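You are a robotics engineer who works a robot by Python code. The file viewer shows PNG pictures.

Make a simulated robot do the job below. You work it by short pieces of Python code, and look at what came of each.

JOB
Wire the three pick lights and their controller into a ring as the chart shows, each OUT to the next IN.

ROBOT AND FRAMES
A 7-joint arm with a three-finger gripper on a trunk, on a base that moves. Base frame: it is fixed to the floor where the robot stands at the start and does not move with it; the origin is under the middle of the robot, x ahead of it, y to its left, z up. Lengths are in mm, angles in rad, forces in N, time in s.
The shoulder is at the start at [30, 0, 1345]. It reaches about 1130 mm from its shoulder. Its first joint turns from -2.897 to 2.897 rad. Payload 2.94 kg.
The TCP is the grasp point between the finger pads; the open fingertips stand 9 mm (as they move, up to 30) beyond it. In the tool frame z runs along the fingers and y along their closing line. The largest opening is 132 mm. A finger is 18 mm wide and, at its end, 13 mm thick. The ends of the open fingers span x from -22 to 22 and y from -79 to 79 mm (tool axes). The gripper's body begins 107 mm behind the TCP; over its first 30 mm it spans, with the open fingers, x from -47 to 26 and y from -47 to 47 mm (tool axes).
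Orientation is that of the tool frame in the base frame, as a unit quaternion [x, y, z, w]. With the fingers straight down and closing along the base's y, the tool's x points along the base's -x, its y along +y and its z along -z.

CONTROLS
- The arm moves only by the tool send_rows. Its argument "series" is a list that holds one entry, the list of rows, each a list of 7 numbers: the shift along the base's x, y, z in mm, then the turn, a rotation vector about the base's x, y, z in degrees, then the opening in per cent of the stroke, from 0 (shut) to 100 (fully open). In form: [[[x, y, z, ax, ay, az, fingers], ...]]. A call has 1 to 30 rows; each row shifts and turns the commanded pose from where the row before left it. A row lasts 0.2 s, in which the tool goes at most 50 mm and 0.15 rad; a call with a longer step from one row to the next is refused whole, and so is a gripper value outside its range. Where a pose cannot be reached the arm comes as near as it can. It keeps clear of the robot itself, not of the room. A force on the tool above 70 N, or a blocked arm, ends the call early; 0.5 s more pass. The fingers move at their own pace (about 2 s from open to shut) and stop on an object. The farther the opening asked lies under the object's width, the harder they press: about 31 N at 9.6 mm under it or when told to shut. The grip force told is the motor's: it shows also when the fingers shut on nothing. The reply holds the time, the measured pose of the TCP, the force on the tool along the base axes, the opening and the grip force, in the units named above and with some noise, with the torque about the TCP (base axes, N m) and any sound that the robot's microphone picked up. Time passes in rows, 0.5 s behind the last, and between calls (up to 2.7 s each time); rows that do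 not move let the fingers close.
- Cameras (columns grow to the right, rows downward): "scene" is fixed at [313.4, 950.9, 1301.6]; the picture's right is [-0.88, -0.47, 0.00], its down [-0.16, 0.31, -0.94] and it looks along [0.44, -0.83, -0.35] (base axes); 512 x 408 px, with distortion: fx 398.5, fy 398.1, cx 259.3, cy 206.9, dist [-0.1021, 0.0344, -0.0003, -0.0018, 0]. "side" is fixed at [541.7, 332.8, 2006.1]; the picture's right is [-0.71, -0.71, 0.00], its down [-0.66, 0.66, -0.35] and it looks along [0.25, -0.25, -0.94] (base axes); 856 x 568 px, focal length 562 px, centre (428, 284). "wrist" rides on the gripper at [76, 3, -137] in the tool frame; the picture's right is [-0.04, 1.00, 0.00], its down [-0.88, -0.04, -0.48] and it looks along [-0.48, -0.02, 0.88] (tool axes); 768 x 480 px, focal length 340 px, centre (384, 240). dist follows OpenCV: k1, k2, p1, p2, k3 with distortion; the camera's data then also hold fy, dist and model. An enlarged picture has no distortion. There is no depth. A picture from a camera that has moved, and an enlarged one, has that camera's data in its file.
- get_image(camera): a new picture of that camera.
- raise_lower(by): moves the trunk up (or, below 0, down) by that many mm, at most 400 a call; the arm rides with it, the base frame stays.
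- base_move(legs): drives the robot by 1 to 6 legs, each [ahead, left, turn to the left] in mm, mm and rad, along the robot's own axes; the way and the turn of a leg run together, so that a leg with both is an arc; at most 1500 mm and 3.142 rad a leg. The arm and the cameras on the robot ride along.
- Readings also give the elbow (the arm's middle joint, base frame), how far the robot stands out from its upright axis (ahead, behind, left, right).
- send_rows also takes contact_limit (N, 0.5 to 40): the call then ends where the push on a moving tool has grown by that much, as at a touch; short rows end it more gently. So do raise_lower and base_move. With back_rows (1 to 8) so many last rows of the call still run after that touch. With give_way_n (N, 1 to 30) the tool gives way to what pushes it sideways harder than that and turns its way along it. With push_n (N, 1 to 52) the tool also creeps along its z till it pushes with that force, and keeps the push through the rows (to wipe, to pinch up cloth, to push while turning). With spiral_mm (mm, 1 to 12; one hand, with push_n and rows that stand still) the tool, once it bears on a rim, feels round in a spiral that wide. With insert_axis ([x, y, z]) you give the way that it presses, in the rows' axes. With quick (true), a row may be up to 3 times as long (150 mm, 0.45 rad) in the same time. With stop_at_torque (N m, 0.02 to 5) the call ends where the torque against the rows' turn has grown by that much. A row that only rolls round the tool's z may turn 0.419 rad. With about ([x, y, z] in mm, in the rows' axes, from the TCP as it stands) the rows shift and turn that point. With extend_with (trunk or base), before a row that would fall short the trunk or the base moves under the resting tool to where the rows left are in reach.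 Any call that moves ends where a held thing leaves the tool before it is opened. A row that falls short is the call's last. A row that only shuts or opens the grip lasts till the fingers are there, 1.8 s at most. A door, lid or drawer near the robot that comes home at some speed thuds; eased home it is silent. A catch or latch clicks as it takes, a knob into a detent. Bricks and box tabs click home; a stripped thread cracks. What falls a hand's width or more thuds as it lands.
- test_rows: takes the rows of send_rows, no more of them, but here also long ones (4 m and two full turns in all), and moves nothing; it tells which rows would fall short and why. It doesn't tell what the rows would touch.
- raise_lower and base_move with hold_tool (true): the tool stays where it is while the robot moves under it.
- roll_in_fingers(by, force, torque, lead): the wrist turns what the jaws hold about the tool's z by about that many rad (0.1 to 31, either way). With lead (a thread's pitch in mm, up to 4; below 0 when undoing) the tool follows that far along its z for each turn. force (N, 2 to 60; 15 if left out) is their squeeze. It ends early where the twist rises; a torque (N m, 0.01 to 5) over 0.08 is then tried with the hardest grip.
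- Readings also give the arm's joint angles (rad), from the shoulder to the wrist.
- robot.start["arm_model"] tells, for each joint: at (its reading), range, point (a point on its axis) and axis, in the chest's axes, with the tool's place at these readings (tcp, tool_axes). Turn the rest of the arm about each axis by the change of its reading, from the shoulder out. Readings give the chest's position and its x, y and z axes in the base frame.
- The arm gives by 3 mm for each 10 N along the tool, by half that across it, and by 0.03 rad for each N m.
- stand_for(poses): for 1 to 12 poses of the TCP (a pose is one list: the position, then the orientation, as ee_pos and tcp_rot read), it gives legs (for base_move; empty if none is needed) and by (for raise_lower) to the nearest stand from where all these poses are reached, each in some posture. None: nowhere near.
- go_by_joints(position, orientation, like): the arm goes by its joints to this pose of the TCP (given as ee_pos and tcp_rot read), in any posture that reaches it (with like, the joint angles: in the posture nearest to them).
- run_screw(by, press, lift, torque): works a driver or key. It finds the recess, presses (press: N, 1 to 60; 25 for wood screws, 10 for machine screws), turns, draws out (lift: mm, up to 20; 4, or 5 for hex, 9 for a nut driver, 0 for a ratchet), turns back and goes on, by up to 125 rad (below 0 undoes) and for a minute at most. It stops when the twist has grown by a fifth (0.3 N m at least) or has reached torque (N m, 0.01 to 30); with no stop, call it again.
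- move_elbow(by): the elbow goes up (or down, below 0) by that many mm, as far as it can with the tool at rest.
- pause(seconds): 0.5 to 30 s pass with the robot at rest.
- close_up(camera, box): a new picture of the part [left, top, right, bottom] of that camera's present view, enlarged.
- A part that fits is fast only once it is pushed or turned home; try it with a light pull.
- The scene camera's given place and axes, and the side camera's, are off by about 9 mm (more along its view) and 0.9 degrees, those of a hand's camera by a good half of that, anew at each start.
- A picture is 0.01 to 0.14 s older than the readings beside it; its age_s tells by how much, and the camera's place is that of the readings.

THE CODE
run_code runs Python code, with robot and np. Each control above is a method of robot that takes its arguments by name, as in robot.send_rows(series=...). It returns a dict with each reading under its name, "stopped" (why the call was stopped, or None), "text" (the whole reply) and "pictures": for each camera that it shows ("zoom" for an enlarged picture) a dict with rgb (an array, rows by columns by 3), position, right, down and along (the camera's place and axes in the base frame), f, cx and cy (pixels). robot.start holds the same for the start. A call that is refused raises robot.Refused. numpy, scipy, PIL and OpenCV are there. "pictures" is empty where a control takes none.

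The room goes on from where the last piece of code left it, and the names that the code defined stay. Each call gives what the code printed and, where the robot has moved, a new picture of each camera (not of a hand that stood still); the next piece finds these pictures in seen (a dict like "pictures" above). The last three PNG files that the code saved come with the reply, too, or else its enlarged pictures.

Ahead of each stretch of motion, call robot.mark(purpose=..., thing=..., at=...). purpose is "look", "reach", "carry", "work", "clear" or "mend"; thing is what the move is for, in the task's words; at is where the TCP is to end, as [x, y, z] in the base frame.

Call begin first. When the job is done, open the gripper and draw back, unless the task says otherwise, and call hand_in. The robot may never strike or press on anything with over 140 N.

Request:
begin()

```text
The code runs in /workdir/runs/start0.
time: 0.0
ee_pos: [428.9, -318.9, 1256.9]
tcp_rot: [0.0, 1.0, 0.0, 0.0]
wrist_force: [-1.0, 0.0, 0.1]
moment: [-0.02, 0.01, -0.01]
gripper_width: 132.1
finger_force: 0.0
joint angles: [0.675, 0.045, 0.449, 1.731, 0.002, 0.915, -0.677]
elbow: [150.4, -96.5, 1746.7]
trunk travel left (down, up): [-409.0, 131.0]
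robot x, y, heading: [-0.6, -1.0, 0.003]
stands out: [495.0, 270.0, 270.0, 406.0]
chest position: [4.1, -2.3, 1344.0]
chest axes: [[1.0, 0.0, -0.0032], [0.0, 1.0, 0.0012], [0.0032, -0.0012, 1.0]]
at 0 s; pictures: scene, wrist, side
```

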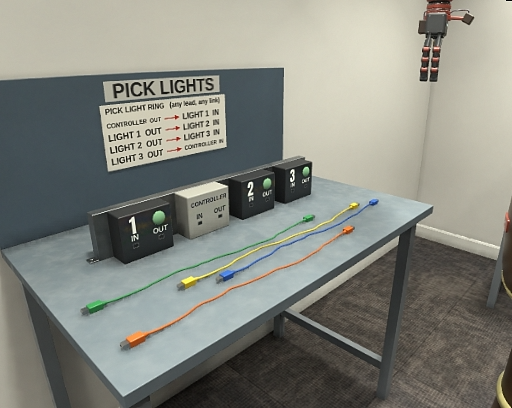

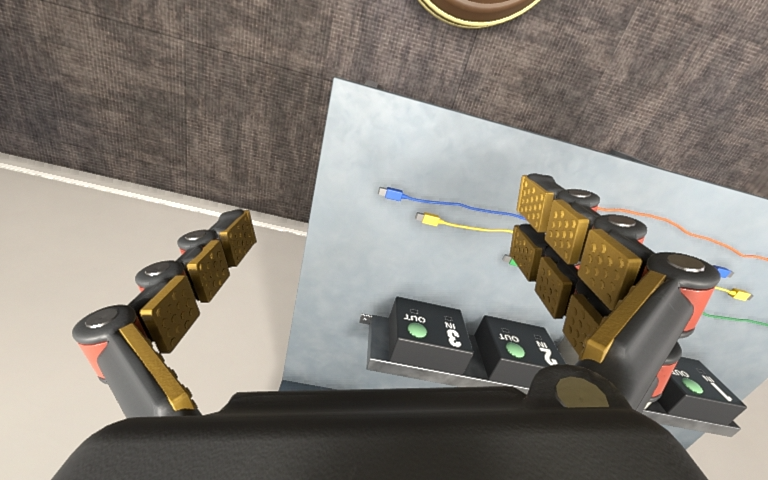

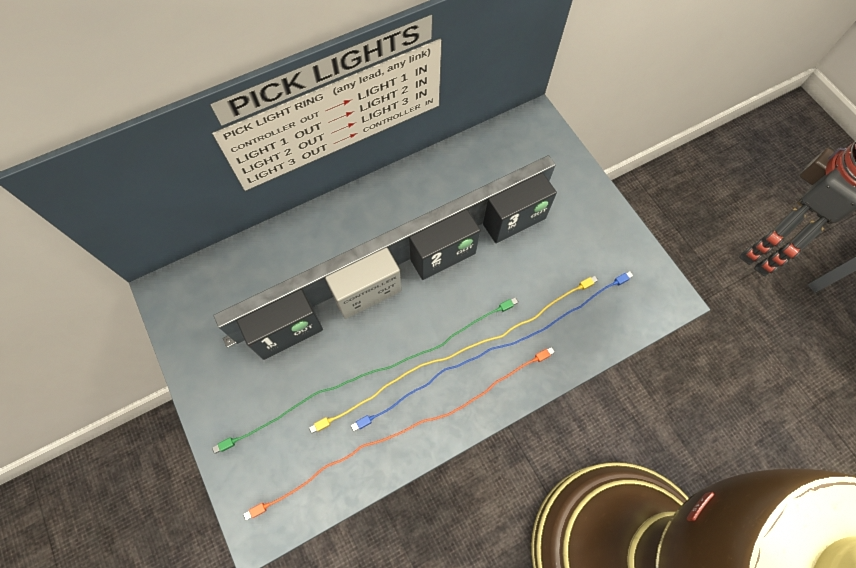

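```python
import numpy as np, cv2
from PIL import Image
print(robot.start.keys())
for k,v in robot.start.items():
    if k not in ('pictures','text'): print(k,v)
for c,p in robot.start['pictures'].items():
    print(c,{k:v for k,v in p.items() if k!='rgb'})
r=robot.close_up(camera='scene',box=[90,140,330,280])
r=robot.close_up(camera='side',box=[200,220,420,380])
r=robot.close_up(camera='scene',box=[90,70,240,180])
```

```text
dict_keys(['stopped', 'text', 'time', 'ee_pos', 'tcp_rot', 'wrist_force', 'moment', 'gripper_width', 'finger_force', 'joint angles', 'elbow', 'trunk travel left (down, up)', 'robot x, y, heading', 'stands out', 'chest position', 'chest axes', 'pictures', 'arm_model'])
stopped None
time 0.0
ee_pos [428.9, -318.9, 1256.9]
tcp_rot [0.0, 1.0, 0.0, 0.0]
wrist_force [-1.0, 0.0, 0.1]
moment [-0.02, 0.01, -0.01]
gripper_width 132.1
finger_force 0.0
joint angles [0.675, 0.045, 0.449, 1.731, 0.002, 0.915, -0.677]
elbow [150.4, -96.5, 1746.7]
trunk travel left (down, up) [-409.0, 131.0]
robot x, y, heading [-0.6, -1.0, 0.003]
stands out [495.0, 270.0, 270.0, 406.0]
chest position [4.1, -2.3, 1344.0]
chest axes [[1.0, 0.0, -0.0032], [0.0, 1.0, 0.0012], [0.0032, -0.0012, 1.0]]
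arm_model {'at': [0.67614, 0.04538, 0.44838, 1.73102, 0.0014, 0.91473, -0.67701], 'range': [[-2.86234, 2.86234], [-1.46608, 2.05949], [-0.45379, 1.65806], [0.03491, 2.56563], [-2.86234, 2.86234], [-2.00713, 2.00713], [-3.00197, 3.00197]], 'point': [[26.3, 1.4, -176.8], [25.7, 1.6, 1.2], [32.9, -4.5, 224.6], [143.6, -93.5, 402.2], [245.2, -175.0, 355.2], [419.5, -314.6, 185.2], [419.9, -314.7, 115.2]], 'axis': [[0.0032, -0.0012, -1.0], [0.6258, 0.78, 0.0011], [0.6258, 0.78, 0.0011], [0.6258, 0.78, 0.0011], [0.621, -0.4973, -0.6058], [0.6264, 0.7795, 0.0022], [0.0054, -0.0015, -1.0]], 'slides': [False, False, False, False, False, False, False], 'tcp': [421.0, -315.0, -82.8], 'tool_axes': [[-1.0, 0.0, -0.0054], [0.0, 1.0, -0.0015], [0.0054, -0.0015, -1.0]]}
scene {'position': array([ 313.4,  950.9, 1301.6]), 'right': array([-0.8843, -0.4669,  0.    ]), 'down': array([-0.164 ,  0.3107, -0.9363]), 'along': array([ 0.4371, -0.828 , -0.3513]), 'f': 398.5, 'cx': 259.3, 'cy': 206.9, 'fy': 398.1, 'dist': array([-0.1021,  0.0344, -0.0003, -0.0018,  0.    ]), 'model': 'radial', 'age_s': 0.077}
wrist {'position': array([ 353.3, -316.8, 1393.6]), 'right': array([4.360e-02, 9.991e-01, 1.000e-04]), 'down': array([ 0.8783, -0.0384,  0.4766]), 'along': array([ 0.4762, -0.0207, -0.8791]), 'f': 340.5, 'cx': 384.0, 'cy': 240.0, 'age_s': 0.024}
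side {'position': array([ 541.7,  332.8, 2006.1]), 'right': array([-0.7064, -0.7078,  0.    ]), 'down': array([-0.662 ,  0.6607, -0.3539]), 'along': array([ 0.2505, -0.25  , -0.9353]), 'f': 562.0, 'cx': 428.0, 'cy': 284.0, 'age_s': 0.085}
at 0 s; pictures: 002_zoom.png, 003_zoom.png, 004_zoom.png
```

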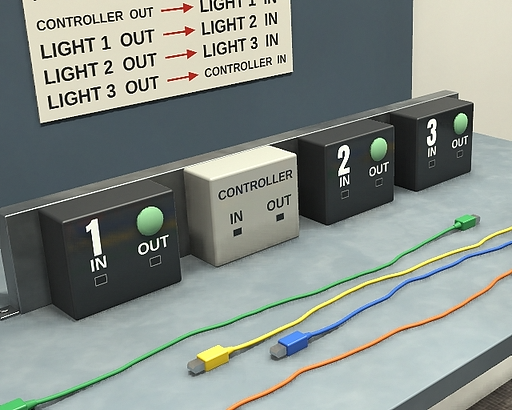

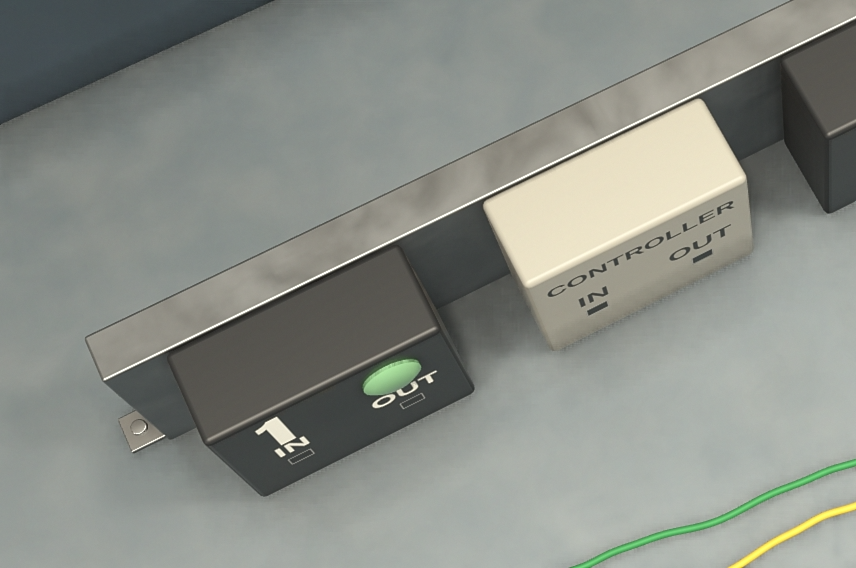

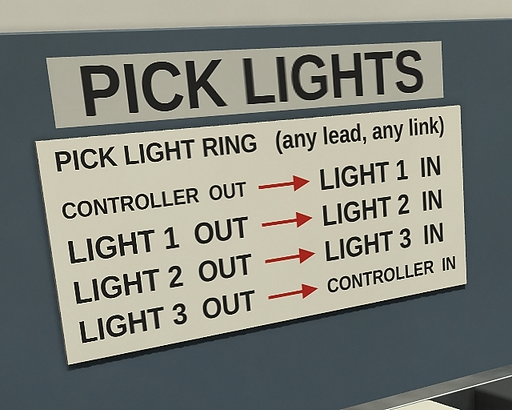

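```python
Z={}
def zoom(cam,box,name=None):
    r=robot.close_up(camera=cam,box=[int(b) for b in box]); p=r['pictures']['zoom']
    if name: Z[name]=p
    return p
p=zoom('scene',[165,255,245,300],'a')
print({k:v for k,v in p.items() if k!='rgb'},p['rgb'].shape)
p=zoom('side',[295,400,385,445],'b')
p=zoom('scene',[180,190,240,240],'c')
```

```text
{'position': array([ 313.4,  950.9, 1301.6]), 'right': array([-0.8843, -0.4669,  0.    ]), 'down': array([-0.164 ,  0.3107, -0.9363]), 'along': array([ 0.4371, -0.828 , -0.3513]), 'f': 2524.1, 'cx': 602.8, 'cy': -246.1, 'age_s': 0.077} (410, 512, 3)
at 0 s; pictures: 005_zoom.png, 006_zoom.png, 007_zoom.png
```

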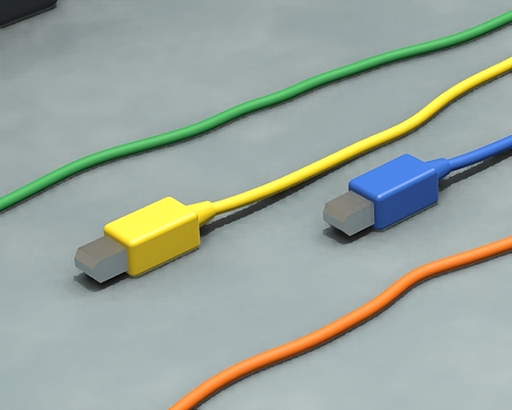

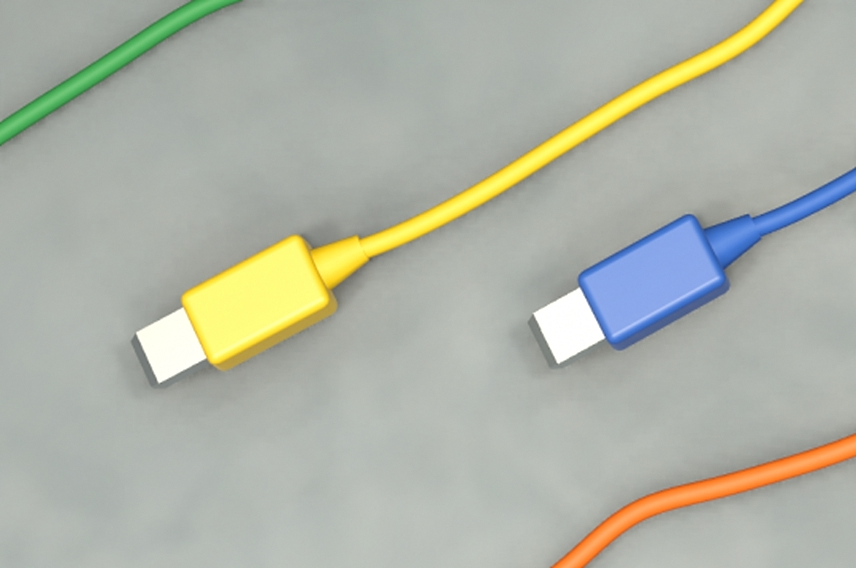

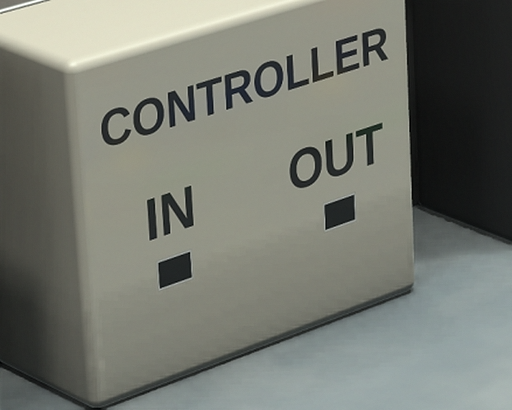

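```python
from scipy.spatial.transform import Rotation as Rot
from scipy.optimize import least_squares
np.set_printoptions(precision=2,suppress=True,linewidth=160)
S0=robot.start['pictures']
def ray(p,uv):
    if 'dist' in p and p.get('dist') is not None:
        K=np.array([[p['f'],0,p['cx']],[0,p['fy'],p['cy']],[0,0,1]])
        x,y=cv2.undistortPoints(np.array([[uv]],float),K,np.array(p['dist']))[0,0]
    else:
        x,y=(uv[0]-p['cx'])/p['f'],(uv[1]-p['cy'])/p['f']
    d=x*p['right']+y*p['down']+p['along']
    return np.array(p['position'],float),d/np.linalg.norm(d)
def tri(*obs):
    A=np.zeros((3,3));b=np.zeros(3);R=[]
    for p,uv in obs:
        o,d=ray(p,uv);M=np.eye(3)-np.outer(d,d);A+=M;b+=M@o;R.append((o,M))
    X=np.linalg.solve(A,b)
    return X,np.array([np.linalg.norm(M@(X-o)) for o,M in R])
sc,sd,wr=S0['scene'],S0['side'],S0['wrist']
print('table FR',tri((sc,(433,206)),(sd,(709,310)),(wr,(334,78))))
print('table BL',tri((sc,(1,251)),(sd,(131,282))))
print('blue R',tri((sc,(373,202)),(sd,(622,278)),(wr,(394,194))))
print('yel R',tri((sc,(354,206)),(sd,(587,283)),(wr,(431,219))))
print('green R',tri((sc,(307,218)),(sd,(506,305))))
print('or R',tri((sc,(347,230)),(sd,(542,355))))
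print('yel L',tri((sc,(189,282)),(sd,(321,425)),(wr,(738,294))))
print('blue L',tri((sc,(227,274)),(sd,(364,422))))
print('green L',tri((sc,(96,305)),(sd,(226,443))))
print('or L',tri((sc,(136,338)),(sd,(257,510))))
print('1 in',tri((sc,(136,246)),(sd,(274,347))))
print('C in',tri((Z['c'],(175,270)),(sd,(357,306))))
print('C out',tri((Z['c'],(340,213)),(sd,(387,292))))
p=zoom('side',[395,150,575,290],'d')
p=zoom('wrist',[350,280,570,400],'e')
p=zoom('scene',[220,150,320,225],'f')
```

```text
table FR (array([ 375.57, -381.4 ,  846.32]), array([ 8.6 , 13.54,  9.72]))
table BL (array([1314.42,  481.26,  849.85]), array([2.86, 2.86]))
blue R (array([ 556.4 , -300.63,  855.35]), array([ 7.1 , 12.59,  8.42]))
yel R (array([ 604.22, -237.5 ,  854.19]), array([ 7.53, 12.67,  8.9 ]))
green R (array([692.37, -56.9 , 866.6 ]), array([2.94, 2.94]))
or R (array([565.7 , -29.25, 865.24]), array([3.6, 3.6]))
yel L (array([792.89, 376.68, 851.67]), array([ 7.42, 13.8 , 11.56]))
blue L (array([726.52, 323.37, 867.37]), array([3.1, 3.1]))
green L (array([887.3 , 540.41, 865.54]), array([4.59, 4.59]))
or L (array([749.46, 574.92, 866.01]), array([3.67, 3.67]))
1 in (array([960.84, 350.94, 892.06]), array([4.05, 4.05]))
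C in (array([905.06, 173.01, 895.37]), array([4.35, 4.35]))
C out (array([883.7 , 107.94, 895.88]), array([3.84, 3.84]))
at 0 s; pictures: 008_zoom.png, 009_zoom.png, 010_zoom.png
```

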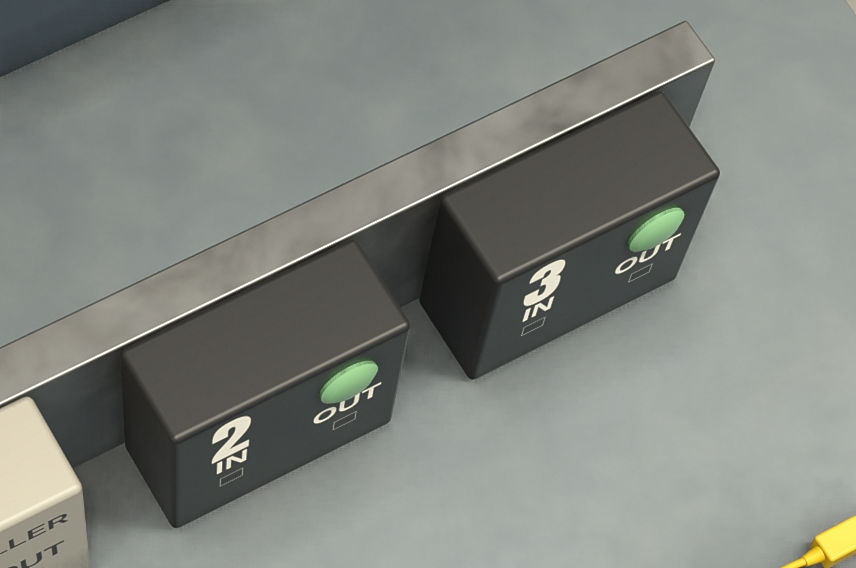

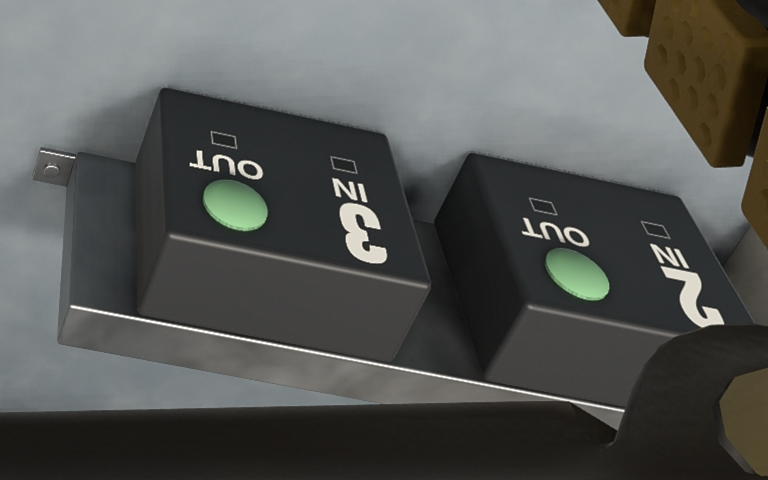

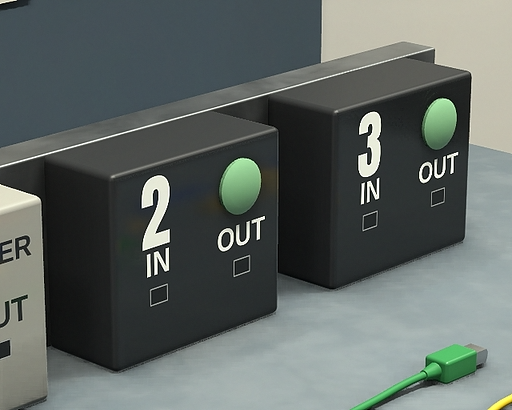

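```python
def proj(p,X):
    X=np.atleast_2d(np.array(X,float))-p['position']
    z=X@p['along'];x=X@p['right']/z;y=X@p['down']/z
    if p.get('dist') is not None:
        k1,k2,p1,p2,k3=p['dist'];r2=x*x+y*y;s=1+k1*r2+k2*r2*r2
        x,y=x*s+2*p1*x*y+p2*(r2+2*x*x),y*s+p1*(r2+2*y*y)+2*p2*x*y
        return np.c_[p['f']*x+p['cx'],p['fy']*y+p['cy']]
    return np.c_[p['f']*x+p['cx'],p['f']*y+p['cy']]
SZ={'scene':(512,408),'side':(856,568),'wrist':(768,480)}
def zoom_at(cam,uv,k=6):
    W,H=SZ[cam];w,h=W/k,H/k
    l=np.clip(uv[0]-w/2,0,W-w);t=np.clip(uv[1]-h/2,0,H-h)
    return zoom(cam,[round(l),round(t),round(l+w),round(t+h)])
def transfer(p,uv,q):
    o,d=ray(p,uv);return proj(q,o+1000*d)[0]
def crop(p,uv,half=40,s=3):
    M=np.array([[s,0,-s*(uv[0]-half)],[0,s,-s*(uv[1]-half)]],float)
    return cv2.warpAffine(np.ascontiguousarray(p['rgb']),M,(int(2*half*s),int(2*half*s)),flags=cv2.INTER_CUBIC)
def montage(ims,n,fn):
    ims=list(ims)
    while len(ims)%n: ims.append(np.zeros_like(ims[0]))
    Image.fromarray(np.vstack([np.hstack(ims[i:i+n]) for i in range(0,len(ims),n)])).save(fn)
names=['1i','1o','Ci','Co','2i','2o','3i','3o']
guess={'scene':{'1i':(136,246),'1o':(162,237),'Ci':(200,222),'Co':(220,216),'2i':(251,205),'2o':(267,199),'3i':(292,190),'3o':(305,186)},
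'side':{'1i':(274,349),'1o':(306,333),'Ci':(358,307),'Co':(388,292),'2i':(436,267),'2o':(464,253),'3i':(511,230),'3o':(537,217)},
'wrist':{'2i':(538,337),'2o':(505,330),'3i':(448,318),'3o':(414,311),'1i':(700,368)}}
SZ0={}
ims=[]
for cam in guess:
    for n in names:
        if n in guess[cam]:
            p=zoom_at(cam,guess[cam][n]);uv=transfer(S0[cam],guess[cam][n],p)
            SZ0[cam,n]=(p,uv);ims.append(crop(p,uv,40,2))
        else: ims.append(np.zeros((160,160,3),np.uint8))
montage(ims,8,'m.png')
```

```text
at 0 s; pictures: m.png
```

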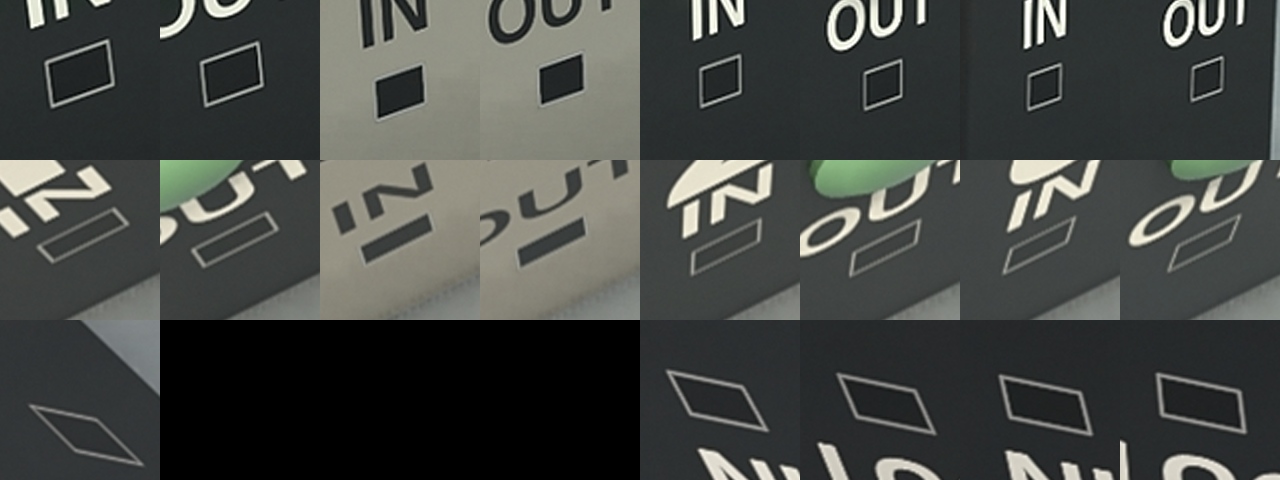

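```python
p=zoom('scene',[390,0,500,90],'g1')
p=zoom('side',[716,140,856,290],'g2')
p=zoom('wrist',[490,160,730,380],'g3')
```

```text
at 0 s; pictures: 032_zoom.png, 033_zoom.png, 034_zoom.png
```

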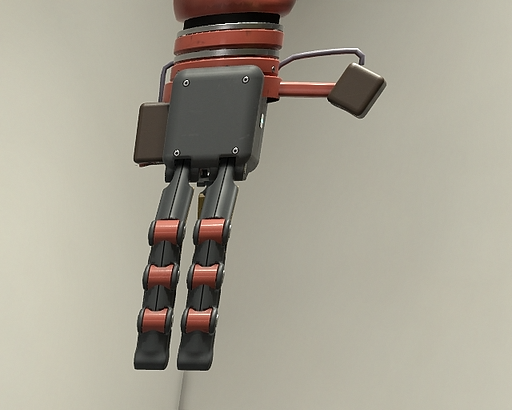

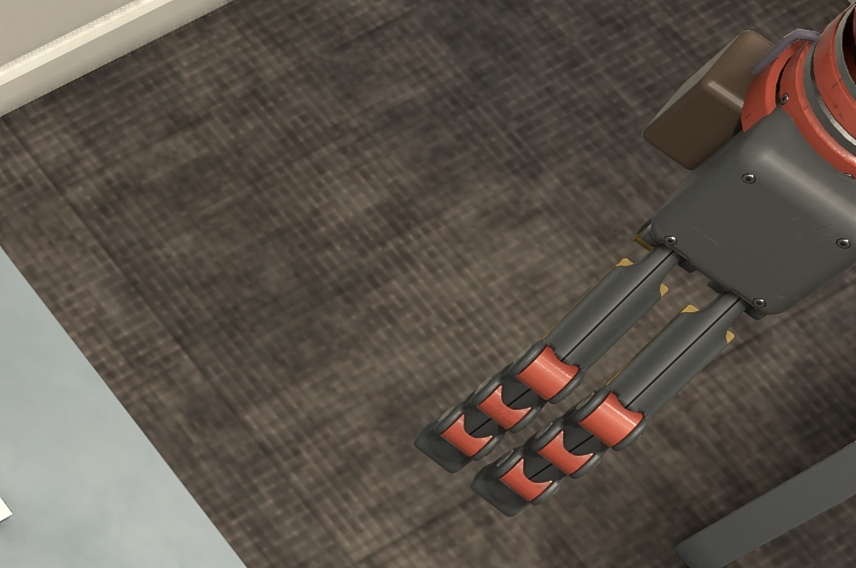

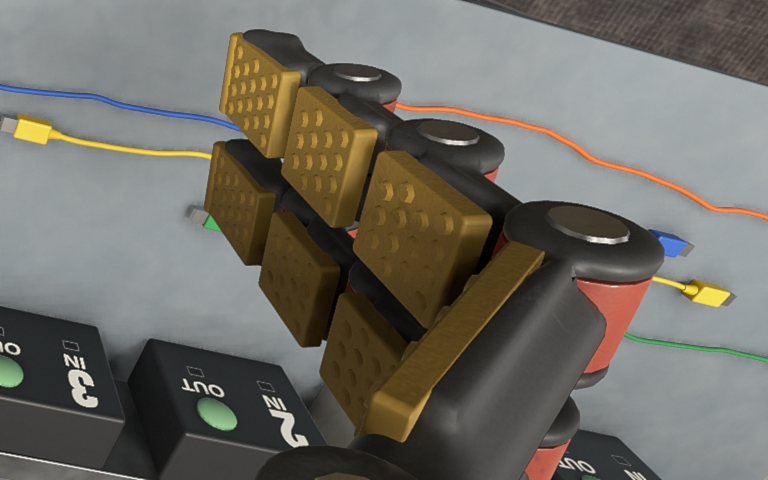

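```python
pn=['gL','yL','bL','oL','gR','yR','bR','oR']
pg={'scene':{'gL':(95,306),'yL':(188,283),'bL':(226,275),'oL':(134,340),'gR':(308,218),'yR':(354,206),'bR':(373,202),'oR':(348,230)},
'side':{'gL':(224,444),'yL':(320,426),'bL':(362,423),'oL':(255,511),'gR':(508,304),'yR':(588,282),'bR':(623,277),'oR':(544,354)},
'wrist':{'bR':(392,194),'yR':(429,218),'yL':(741,295),'bL':(726,272)}}
PZ0={};ims=[]
for cam in pg:
    for n in pn:
        if n in pg[cam]:
            p=zoom_at(cam,pg[cam][n]);uv=transfer(S0[cam],pg[cam][n],p)
            PZ0[cam,n]=(p,uv);ims.append(crop(p,uv,100,1.5))
montage(ims,4,'m.png')
```

```text
at 0 s; pictures: m.png
```

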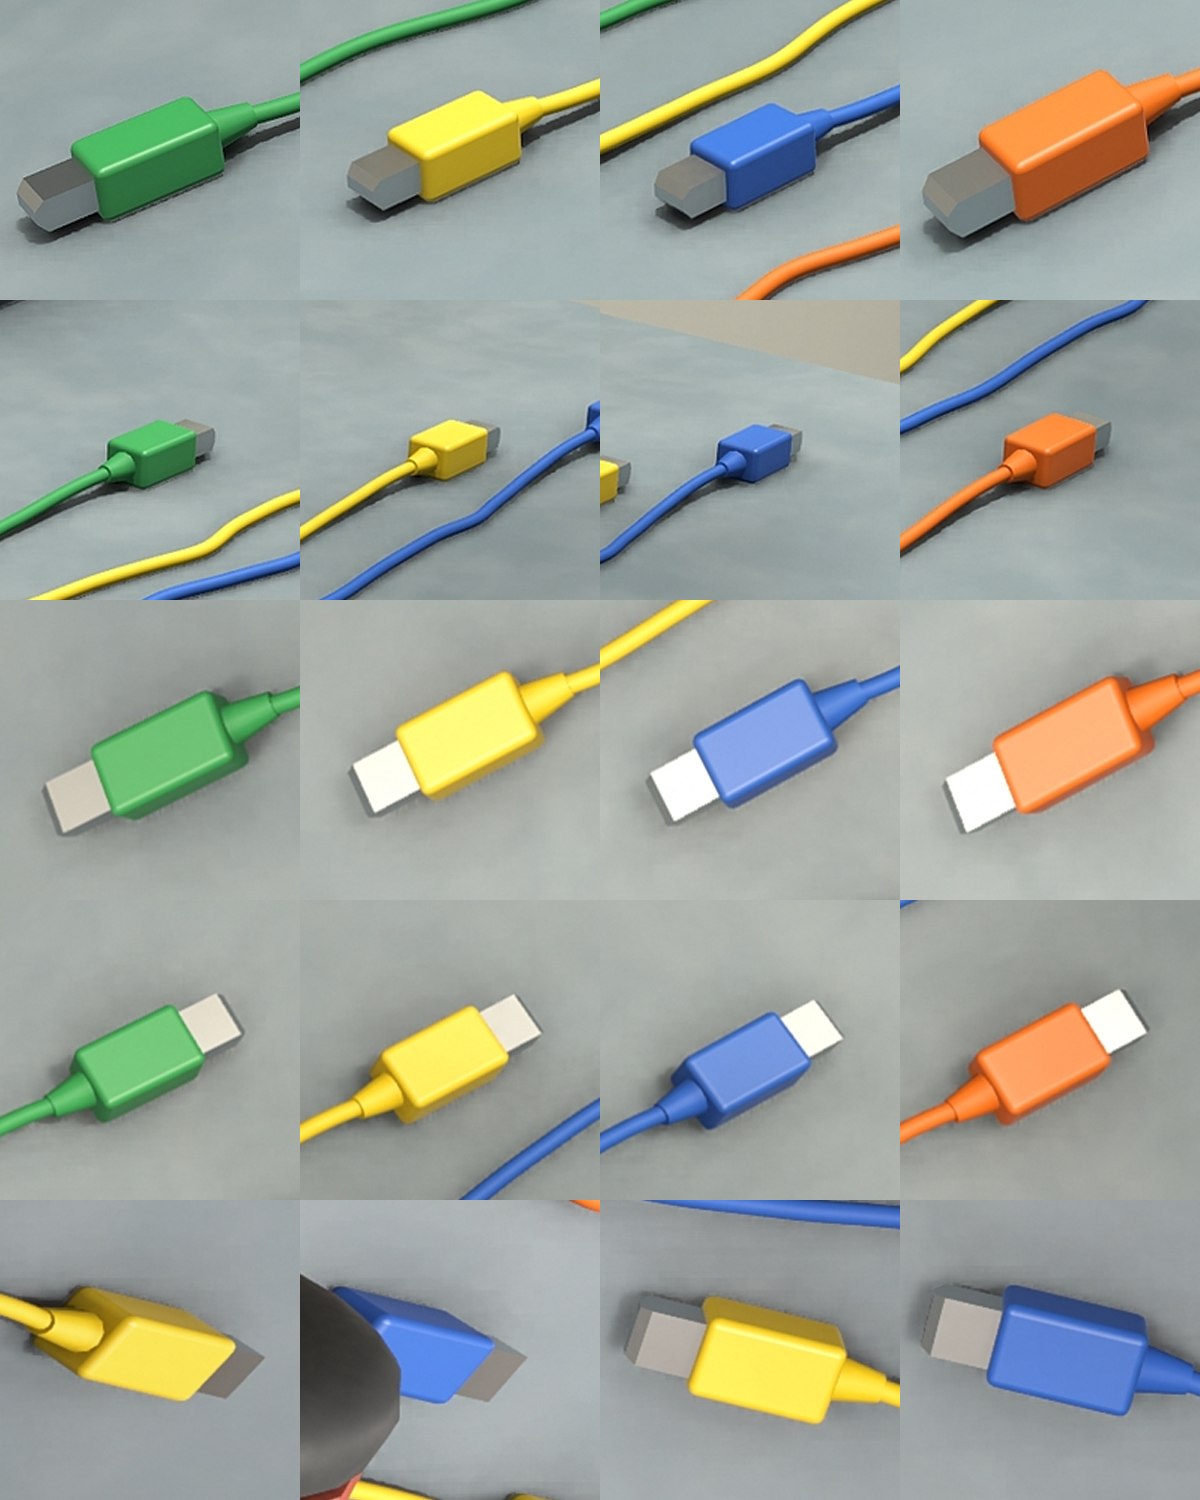

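```python
from scipy.ndimage import map_coordinates, gaussian_filter
from scipy.spatial import ConvexHull
def samp(im,P): return map_coordinates(im,[P[...,1]-0.5,P[...,0]-0.5],order=1,mode='nearest')
def gray(p): return p['rgb'].astype(float).mean(2)
def sock_fit(p,X,yaw,uv=None,rng=14,w=15.,h=12.,dbg=False):
    # yaw: direction of insertion; returns centre pixel and quad (inner dark edge)
    t=np.array([-np.sin(yaw),np.cos(yaw),0]);u=np.array([0,0,1.])
    Q=proj(p,[X+a*w/2*t+b*h/2*u for a,b in((1,1),(-1,1),(-1,-1),(1,-1))]);c=proj(p,X)[0]
    if uv is not None: Q=Q-c+uv;c=np.array(uv)
    g=gaussian_filter(np.log(gray(p)+15),0.6)
    s=np.linspace(.2,.8,15)
    def edges(Q):
        E=[];cc=Q.mean(0)
        for i in range(4):
            a,b=Q[i],Q[(i+1)%4];d=(b-a)/np.linalg.norm(b-a);n=np.array([d[1],-d[0]])
            if n@(a-cc)<0:n=-n
            E.append((a+s[:,None]*(b-a),n))
        return E
    best=(-1e9,)
    sh=np.stack(np.meshgrid(np.arange(-rng,rng+.1,.5 if rng<20 else 1),np.arange(-rng,rng+.1,.5 if rng<20 else 1)),-1).reshape(-1,2)
    for k in np.arange(.8,1.15,.025):
        Qk=c+(Q-c)*k;sc_=[]
        for P,n in edges(Qk):
            PP=P[None]+sh[:,None]
            sc_.append(np.percentile(samp(g,PP+n*.9)-samp(g,PP-n*.9),30,axis=1))
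        sc_=np.array(sc_);v=sc_.min(0)+.3*sc_.mean(0);i=v.argmax()
        if v[i]>best[0]:best=(v[i],Qk+sh[i])
    Q=best[1]
    for it in range(3):
        Ls=[]
        for P,n in edges(Q):
            o=np.arange(-2,2.01,.1);PP=P[:,None]+o[None,:,None]*n
            d=samp(g,PP+n*.7)-samp(g,PP-n*.7);d=np.clip(d-0.5*d.max(1,keepdims=True),0,None)+1e-9
            pts=P+((d*o).sum(1)/d.sum(1))[:,None]*n
            vx,vy,x0,y0=cv2.fitLine(pts.astype(np.float32),cv2.DIST_HUBER,0,.01,.01).ravel()
            Ls.append(np.cross([x0,y0,1],[x0+vx*10,y0+vy*10,1]))
        Q=np.array([(lambda v:v[:2]/v[2])(np.cross(Ls[i-1],Ls[i])) for i in range(4)])
    H=np.c_[Q,np.ones(4)];v=np.cross(np.cross(H[0],H[2]),np.cross(H[1],H[3]))
    return v[:2]/v[2],Q,best[0]
def draw(p,uv,polys,half=40,s=2,col=(255,0,0)):
    im=crop(p,np.array(uv)-0.5+0.5/s,half,s)
    for Q in polys:
        cv2.polylines(im,[np.round(((np.array(Q)-uv+half)*s-.5)*16).astype(np.int32)],True,col,1,cv2.LINE_AA,4)
    return im
SO0={};ims=[]
X0={n:tri(*[SZ0[c,n] for c in ('scene','side')])[0] for n in names}
for (cam,n),(p,uv) in SZ0.items():
    c,Q,v=sock_fit(p,X0[n],np.radians(-18),uv)
    SO0[cam,n]=(p,c,Q);ims.append(draw(p,uv,[Q]))
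montage(ims,8,'m.png')
HUE={'g':(65,18),'y':(26,9),'b':(110,14),'o':(10,8)}
def plug_contour(p,col,uv,half=110):
    rgb=p['rgb'].astype(float)
    R,G,B=rgb[...,0],rgb[...,1],rgb[...,2];s=rgb.max(2)+25
    f={'g':(G-np.maximum(R,B))/s,'y':(np.minimum(R,G*1.1)-B)/s,'b':(B-R)/s,'o':(R-G*.7-B*.3)/s}[col]
    hsv=cv2.cvtColor(np.ascontiguousarray(p['rgb']),cv2.COLOR_RGB2HSV)
    ok=np.abs(hsv[...,0].astype(int)-HUE[col][0])<=HUE[col][1]
    f=f*cv2.dilate(ok.astype(np.uint8),np.ones((3,3)))
    th={'g':.16,'y':.3,'b':.25,'o':.25}[col]
    up=cv2.resize(f.astype(np.float32),None,fx=3,fy=3,interpolation=cv2.INTER_LINEAR)
    cs,_=cv2.findContours((up>th).astype(np.uint8),cv2.RETR_EXTERNAL,cv2.CHAIN_APPROX_NONE)
    cs=[c for c in cs if len(c)>100]
    c=max(cs,key=lambda c:cv2.pointPolygonTest(c,(float(uv[0]*3),float(uv[1]*3)),True))
    P=(c[:,0]+.5)/3
    return P[np.linalg.norm(P-uv,axis=1)<half][::4]
PC0={};ims=[]
for (cam,n),(p,uv) in PZ0.items():
    P=plug_contour(p,n[0],uv,80);PC0[cam,n]=(p,P)
    ims.append(draw(p,uv,[q[None] for q in P],100,1.5))
montage(ims,4,'m2.png')
```

```text
at 0 s; pictures: m.png, m2.png
```

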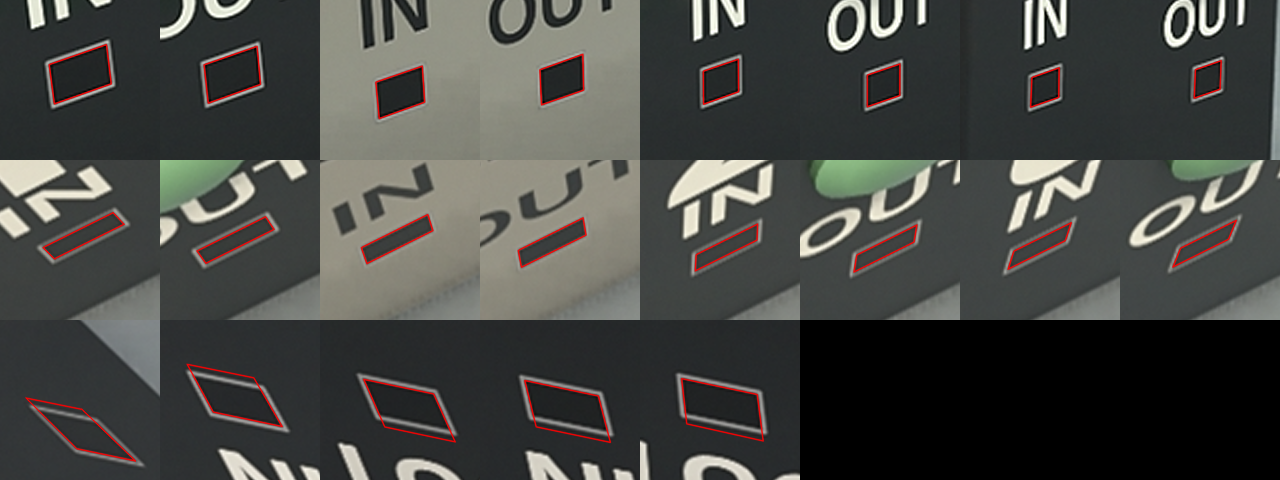

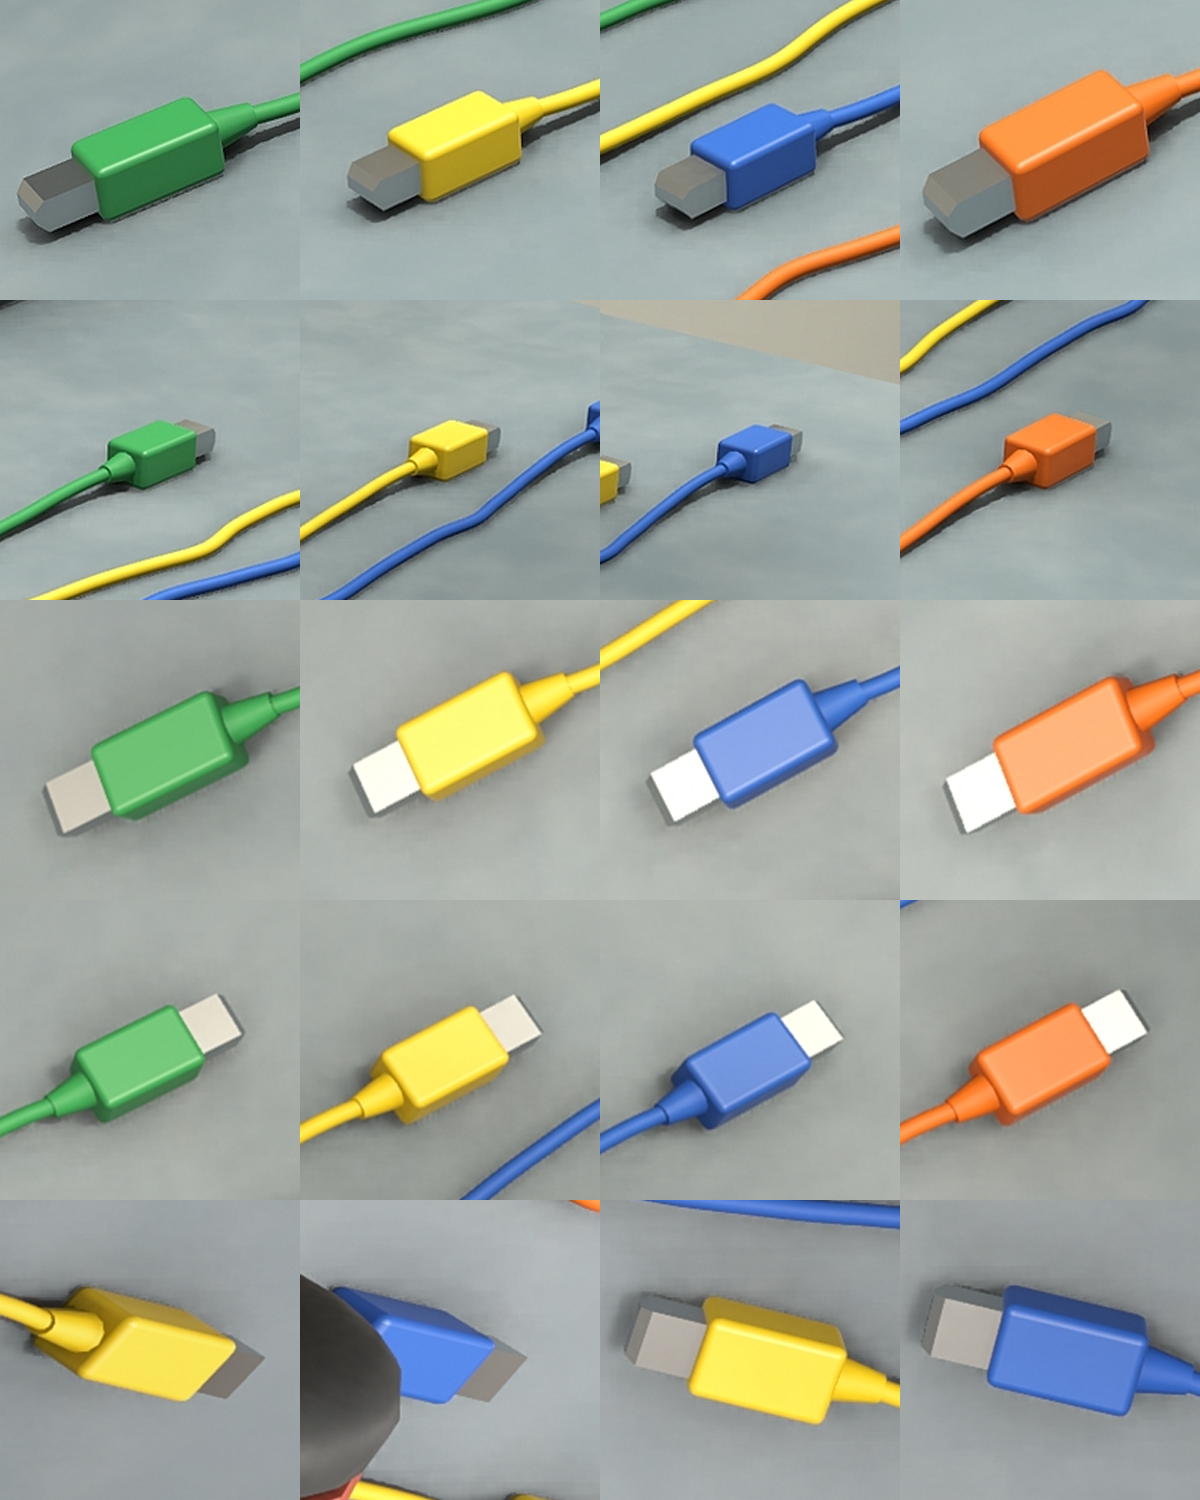

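```python
ims=[]
for (cam,n),(p,uv) in SZ0.items():
    c,Q,v=sock_fit(p,X0[n]-[0,0,10],np.radians(-18),uv,w=14.5,h=10)
    SO0[cam,n]=(p,c,Q);ims.append(draw(p,uv,[Q]))
montage(ims,8,'m.png')
def corr(p,e):
    # e: shift (camera axes) + rotvec (camera axes, deg)
    A=np.c_[p['right'],p['down'],p['along']];U,_,V=np.linalg.svd(A);A=U@V
    B=A@Rot.from_rotvec(np.radians(e[3:6])).as_matrix()
    q=dict(p);q['position']=p['position']+A@e[:3];q['right'],q['down'],q['along']=B.T
    return q
SG=np.array([[a,b,c] for a in(-1,1) for b in(-1,1) for c in(-1,1)],float)
def sdist(P,V):
    V=V[ConvexHull(V).vertices];W=np.roll(V,-1,0);D=W-V
    t=np.clip(((P[:,None]-V)*D).sum(2)/(D*D).sum(1),0,1)
    d=np.linalg.norm(P[:,None]-V-t[...,None]*D,axis=2).min(1)
    cr=D[None,:,0]*(P[:,None,1]-V[None,:,1])-D[None,:,1]*(P[:,None,0]-V[None,:,0])
    return np.where((cr>=0).all(1),-d,d)
ang=np.linspace(0,2*np.pi,16,endpoint=False)
def plug_res(p,P,C,R,dims):
    L,W,H,r=dims[:4];k=p['f']/((C-p['position'])@p['along'])
    V=proj(p,C+(SG*[L/2-r,W/2-r,H/2-r])@R.T)
    return sdist(P,V)-r*k,k
def boot_d(p,P,C,R,dims):
    L=dims[0]
    B=np.r_[np.c_[np.full(16,-L/2),5*np.cos(ang),5*np.sin(ang)],np.c_[np.full(16,-L/2-60),9*np.cos(ang),9*np.sin(ang)]]
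    return sdist(P,proj(p,C+B@R.T))
Rz=lambda a:Rot.from_euler('z',a).as_matrix()
P0={n:tri(*[PZ0[c,n] for c in ('scene','side')])[0] for n in pn}
cams=['scene','side','wrist']
x0=np.r_[np.zeros(18),[30,20,16,2],855,895,np.radians(-18),X0['Co'][:2]@[np.cos(-.314),np.sin(-.314)],[X0[n][:2]@[np.sin(.314),np.cos(.314)] for n in names],
   np.concatenate([[*P0[n][:2],np.radians(72 if n[1]=='L' else -108)] for n in pn])]
def unpack(x):
    E={c:x[6*i:6*i+6] for i,c in enumerate(cams)};dims=x[18:22];zt,zs,yaw,dist=x[22:26]
    nn=np.array([np.cos(yaw),np.sin(yaw),0]);tt=np.array([-np.sin(yaw),np.cos(yaw),0])
    S={n:nn*dist+tt*x[26+i]+[0,0,zs] for i,n in enumerate(names)}
    PL={n:(np.r_[x[34+3*i:36+3*i],zt+dims[2]/2],x[36+3*i]) for i,n in enumerate(pn)}
    return E,dims,zt,zs,yaw,S,PL
def res(x,sel=None):
    E,dims,zt,zs,yaw,S,PL=unpack(x);r=[]
    for (cam,n),(p,c,Q) in SO0.items(): r.append((proj(corr(p,E[cam]),S[n])[0]-c)/.3)
    for (cam,n),(p,P) in PC0.items():
        if (cam,n)==('wrist','bL'):continue
        q=corr(p,E[cam])
        if sel is None: r.append((proj(q,PL[n][0])[0]-PZ0[cam,n][1])/8)
        else: r.append(plug_res(q,P[sel[cam,n]],PL[n][0],Rz(PL[n][1]),dims)[0]/2)
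    for c in cams: r.append(E[c]/(np.array([5,5,8,.5,.5,.5])*(.55 if c=='wrist' else 1)))
    r.append((x[18:]-x0[18:])/1000)
    return np.concatenate(r)
x=least_squares(res,x0).x
for it in range(4):
    E,dims,zt,zs,yaw,S,PL=unpack(x);sel={}
    for (cam,n),(p,P) in PC0.items():
        q=corr(p,E[cam]);d,k=plug_res(q,P,PL[n][0],Rz(PL[n][1]),dims)
        sel[cam,n]=(boot_d(q,P,PL[n][0],Rz(PL[n][1]),dims)>k*1)&(np.abs(d)<k*[8,3,1.5,1][it])
    o=least_squares(res,x,args=(sel,),loss='soft_l1',x_scale='jac',max_nfev=25);x=o.x
E,dims,zt,zs,yaw,S,PL=unpack(x)
print(o.cost,E,dims,zt,zs,np.degrees(yaw),x[25:34],sep='\n')
print(res(x,sel)[:42]*.3)
for n in pn:print(n,PL[n][0],np.degrees(PL[n][1]))
for n in names:print(n,S[n])
```

```text
91.94595428830303
{'scene': array([-0.77,  0.2 , 10.73, -0.06, -0.17,  0.29]), 'side': array([-3.15,  0.24, -1.64,  0.86,  0.62,  0.18]), 'wrist': array([-0.21, -0.83, -1.71, -0.11,  0.04, -0.4 ])}
[27.57 16.7  13.68  1.49]
845.7227070821954
885.1534707458146
-16.735218218924693
[833.55 601.76 531.82 411.87 341.94 221.98 151.9   31.81 -38.18]
[ 0.16 -0.08 -0.08  0.38 -0.14 -0.04  0.07 -0.15  0.05 -0.04  0.13 -0.13 -0.04  0.07 -0.07  0.19  0.07 -0.22  0.04 -0.21  0.13  0.09 -0.15 -0.13 -0.11  0.18
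 -0.06 -0.   -0.03 -0.09 -0.15 -0.02  1.2   0.3  -0.07 -1.1   0.08 -0.72  0.01 -0.11 -0.21  0.18]
gL [900.05 528.48 852.56] 71.904558575433
yL [794.58 369.08 852.56] 73.26720706598773
bL [738.6  307.47 852.56] 73.64693198226946
oL [761.41 561.27 852.56] 72.86843274593912
gR [700.39 -81.55 852.56] -108.17464327533003
yR [ 608.31 -245.77  852.56] -107.1013101691322
bR [ 559.31 -309.01  852.56] -106.11059582071428
oR [571.7  -51.97 852.56] -107.40937547385064
1i [971.53 336.25 885.15]
1o [951.39 269.27 885.15]
Ci [916.85 154.4  885.15]
Co [896.71  87.44 885.15]
2i [862.17 -27.45 885.15]
2o [841.99 -94.56 885.15]
3i [ 807.41 -209.56  885.15]
3o [ 787.25 -276.59  885.15]
at 0 s; pictures: m.png
```

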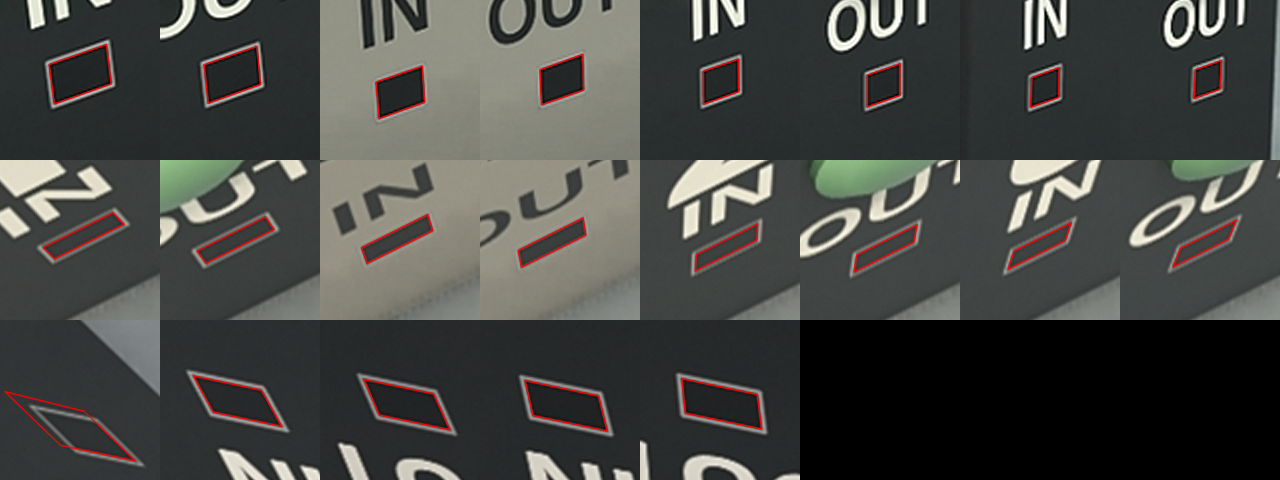

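```python
p,uv=SZ0['wrist','1i']
c,Q,v=sock_fit(corr(p,E['wrist']),S['1i'],yaw,None,rng=3,w=13.5,h=9.5);SO0['wrist','1i']=(p,c,Q)
o=least_squares(res,x,args=(sel,),loss='soft_l1',x_scale='jac',max_nfev=25);x=o.x;xBA=x.copy();selBA=sel
E,dims,zt,zs,yaw,S,PL=unpack(x);print(o.cost,E,dims,zt,zs,np.degrees(yaw))
nn=np.array([np.cos(yaw),np.sin(yaw),0]);tt=np.array([-np.sin(yaw),np.cos(yaw),0]);up=np.array([0,0,1.])
def hit(p,uv,X,n):
    o,d=ray(p,uv);return o+d*((X-o)@n)/(d@n)
for (cam,n),(p,c,Q) in SO0.items():
    W=np.array([hit(corr(p,E[cam]),q,S[n],nn)-S[n] for q in Q])@np.c_[tt,up]
    print(cam,n,np.abs(W).mean(0)*2)
# rectified views
def rect(p,O,a,b,ra,rb,s):
    A,B=np.meshgrid(np.arange(ra[0],ra[1],1/s)+.5/s,np.arange(rb[1],rb[0],-1/s)-.5/s)
    uv=proj(p,O+A.reshape(-1,1)*a+B.reshape(-1,1)*b).reshape(*A.shape,2).astype(np.float32)-.5
    return cv2.remap(np.ascontiguousarray(p['rgb']),uv[...,0],uv[...,1],cv2.INTER_CUBIC)
def grid(im,ra,rb,s,step,col=(255,0,255)):
    im=im.copy();ov=im.copy()
    for a in np.arange(np.ceil(ra[0]/step)*step,ra[1],step):
        u=int(round((a-ra[0])*s));cv2.line(ov,(u,0),(u,im.shape[0]),col,1);cv2.putText(im,'%g'%a,(u+2,12),0,.4,(255,255,255),1);cv2.putText(ov,'%g'%a,(u+2,12),0,.4,(255,255,255),1)
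    for b in np.arange(np.ceil(rb[0]/step)*step,rb[1],step):
        v=int(round((rb[1]-b)*s));cv2.line(ov,(0,v),(im.shape[1],v),col,1);cv2.putText(im,'%g'%b,(2,v-2),0,.4,(255,255,255),1);cv2.putText(ov,'%g'%b,(2,v-2),0,.4,(255,255,255),1)
    return cv2.addWeighted(im,.7,ov,.3,0)
O=(S['Co']+S['2i'])/2;O[2]=zt;print('O',O)
im=rect(corr(sd,E['side']),O+[0,0,3],-tt,nn,(-650,650),(-450,150),1.2)
Image.fromarray(grid(im,(-650,650),(-450,150),1.2,50)).save('top.png')
ims=[]
for n in ('oL','yL'):
    C,a=PL[n];R=Rz(a)
    ims.append(grid(rect(corr(PZ0['side',n][0],E['side']),C+[0,0,4],R[:,0],R[:,1],(-30,35),(-15,15),10),(-30,35),(-15,15),10,5))
    ims.append(grid(rect(corr(PZ0['scene',n][0],E['scene']),C+R[:,1]*6,R[:,0],up,(-30,35),(-15,15),10),(-30,35),(-15,15),10,5))
montage(ims,2,'m.png')
p=zoom('scene',[100,190,185,270])
Image.fromarray(grid(rect(corr(p,E['scene']),S['1o'],-tt,up,(-120,50),(-45,100),5),(-120,50),(-45,100),5,10)).save('m2.png')
```

```text
73.28176733201539 {'scene': array([-0.43,  4.53,  9.35, -0.06, -0.08,  0.34]), 'side': array([-0.1 ,  3.3 , -0.84,  0.92,  0.57,  0.31]), 'wrist': array([-0.36,  1.  , -3.6 ,  0.49, -0.18, -0.26])} [27.71 16.8  13.76  1.53] 840.5473685678165 880.1064426243348 -16.850081976863017
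scene 1i [12.78  8.88]
scene 1o [12.85  8.87]
scene Ci [12.94  8.92]
scene Co [13.    8.92]
scene 2i [12.29  8.76]
scene 2o [12.31  8.76]
scene 3i [11.94  8.7 ]
scene 3o [11.95  8.66]
side 1i [12.82  7.55]
side 1o [12.84  7.5 ]
side Ci [12.91  8.5 ]
side Co [12.89  8.55]
side 2i [12.73  7.38]
side 2o [12.67  7.39]
side 3i [12.53  7.29]
side 3o [12.41  7.32]
wrist 1i [11.98  8.43]
wrist 2i [12.51  8.44]
wrist 2o [12.57  8.45]
wrist 3i [12.72  8.49]
wrist 3o [12.76  8.5 ]
O [878.14  28.27 840.55]
at 0 s; pictures: top.png, m.png, m2.png
```

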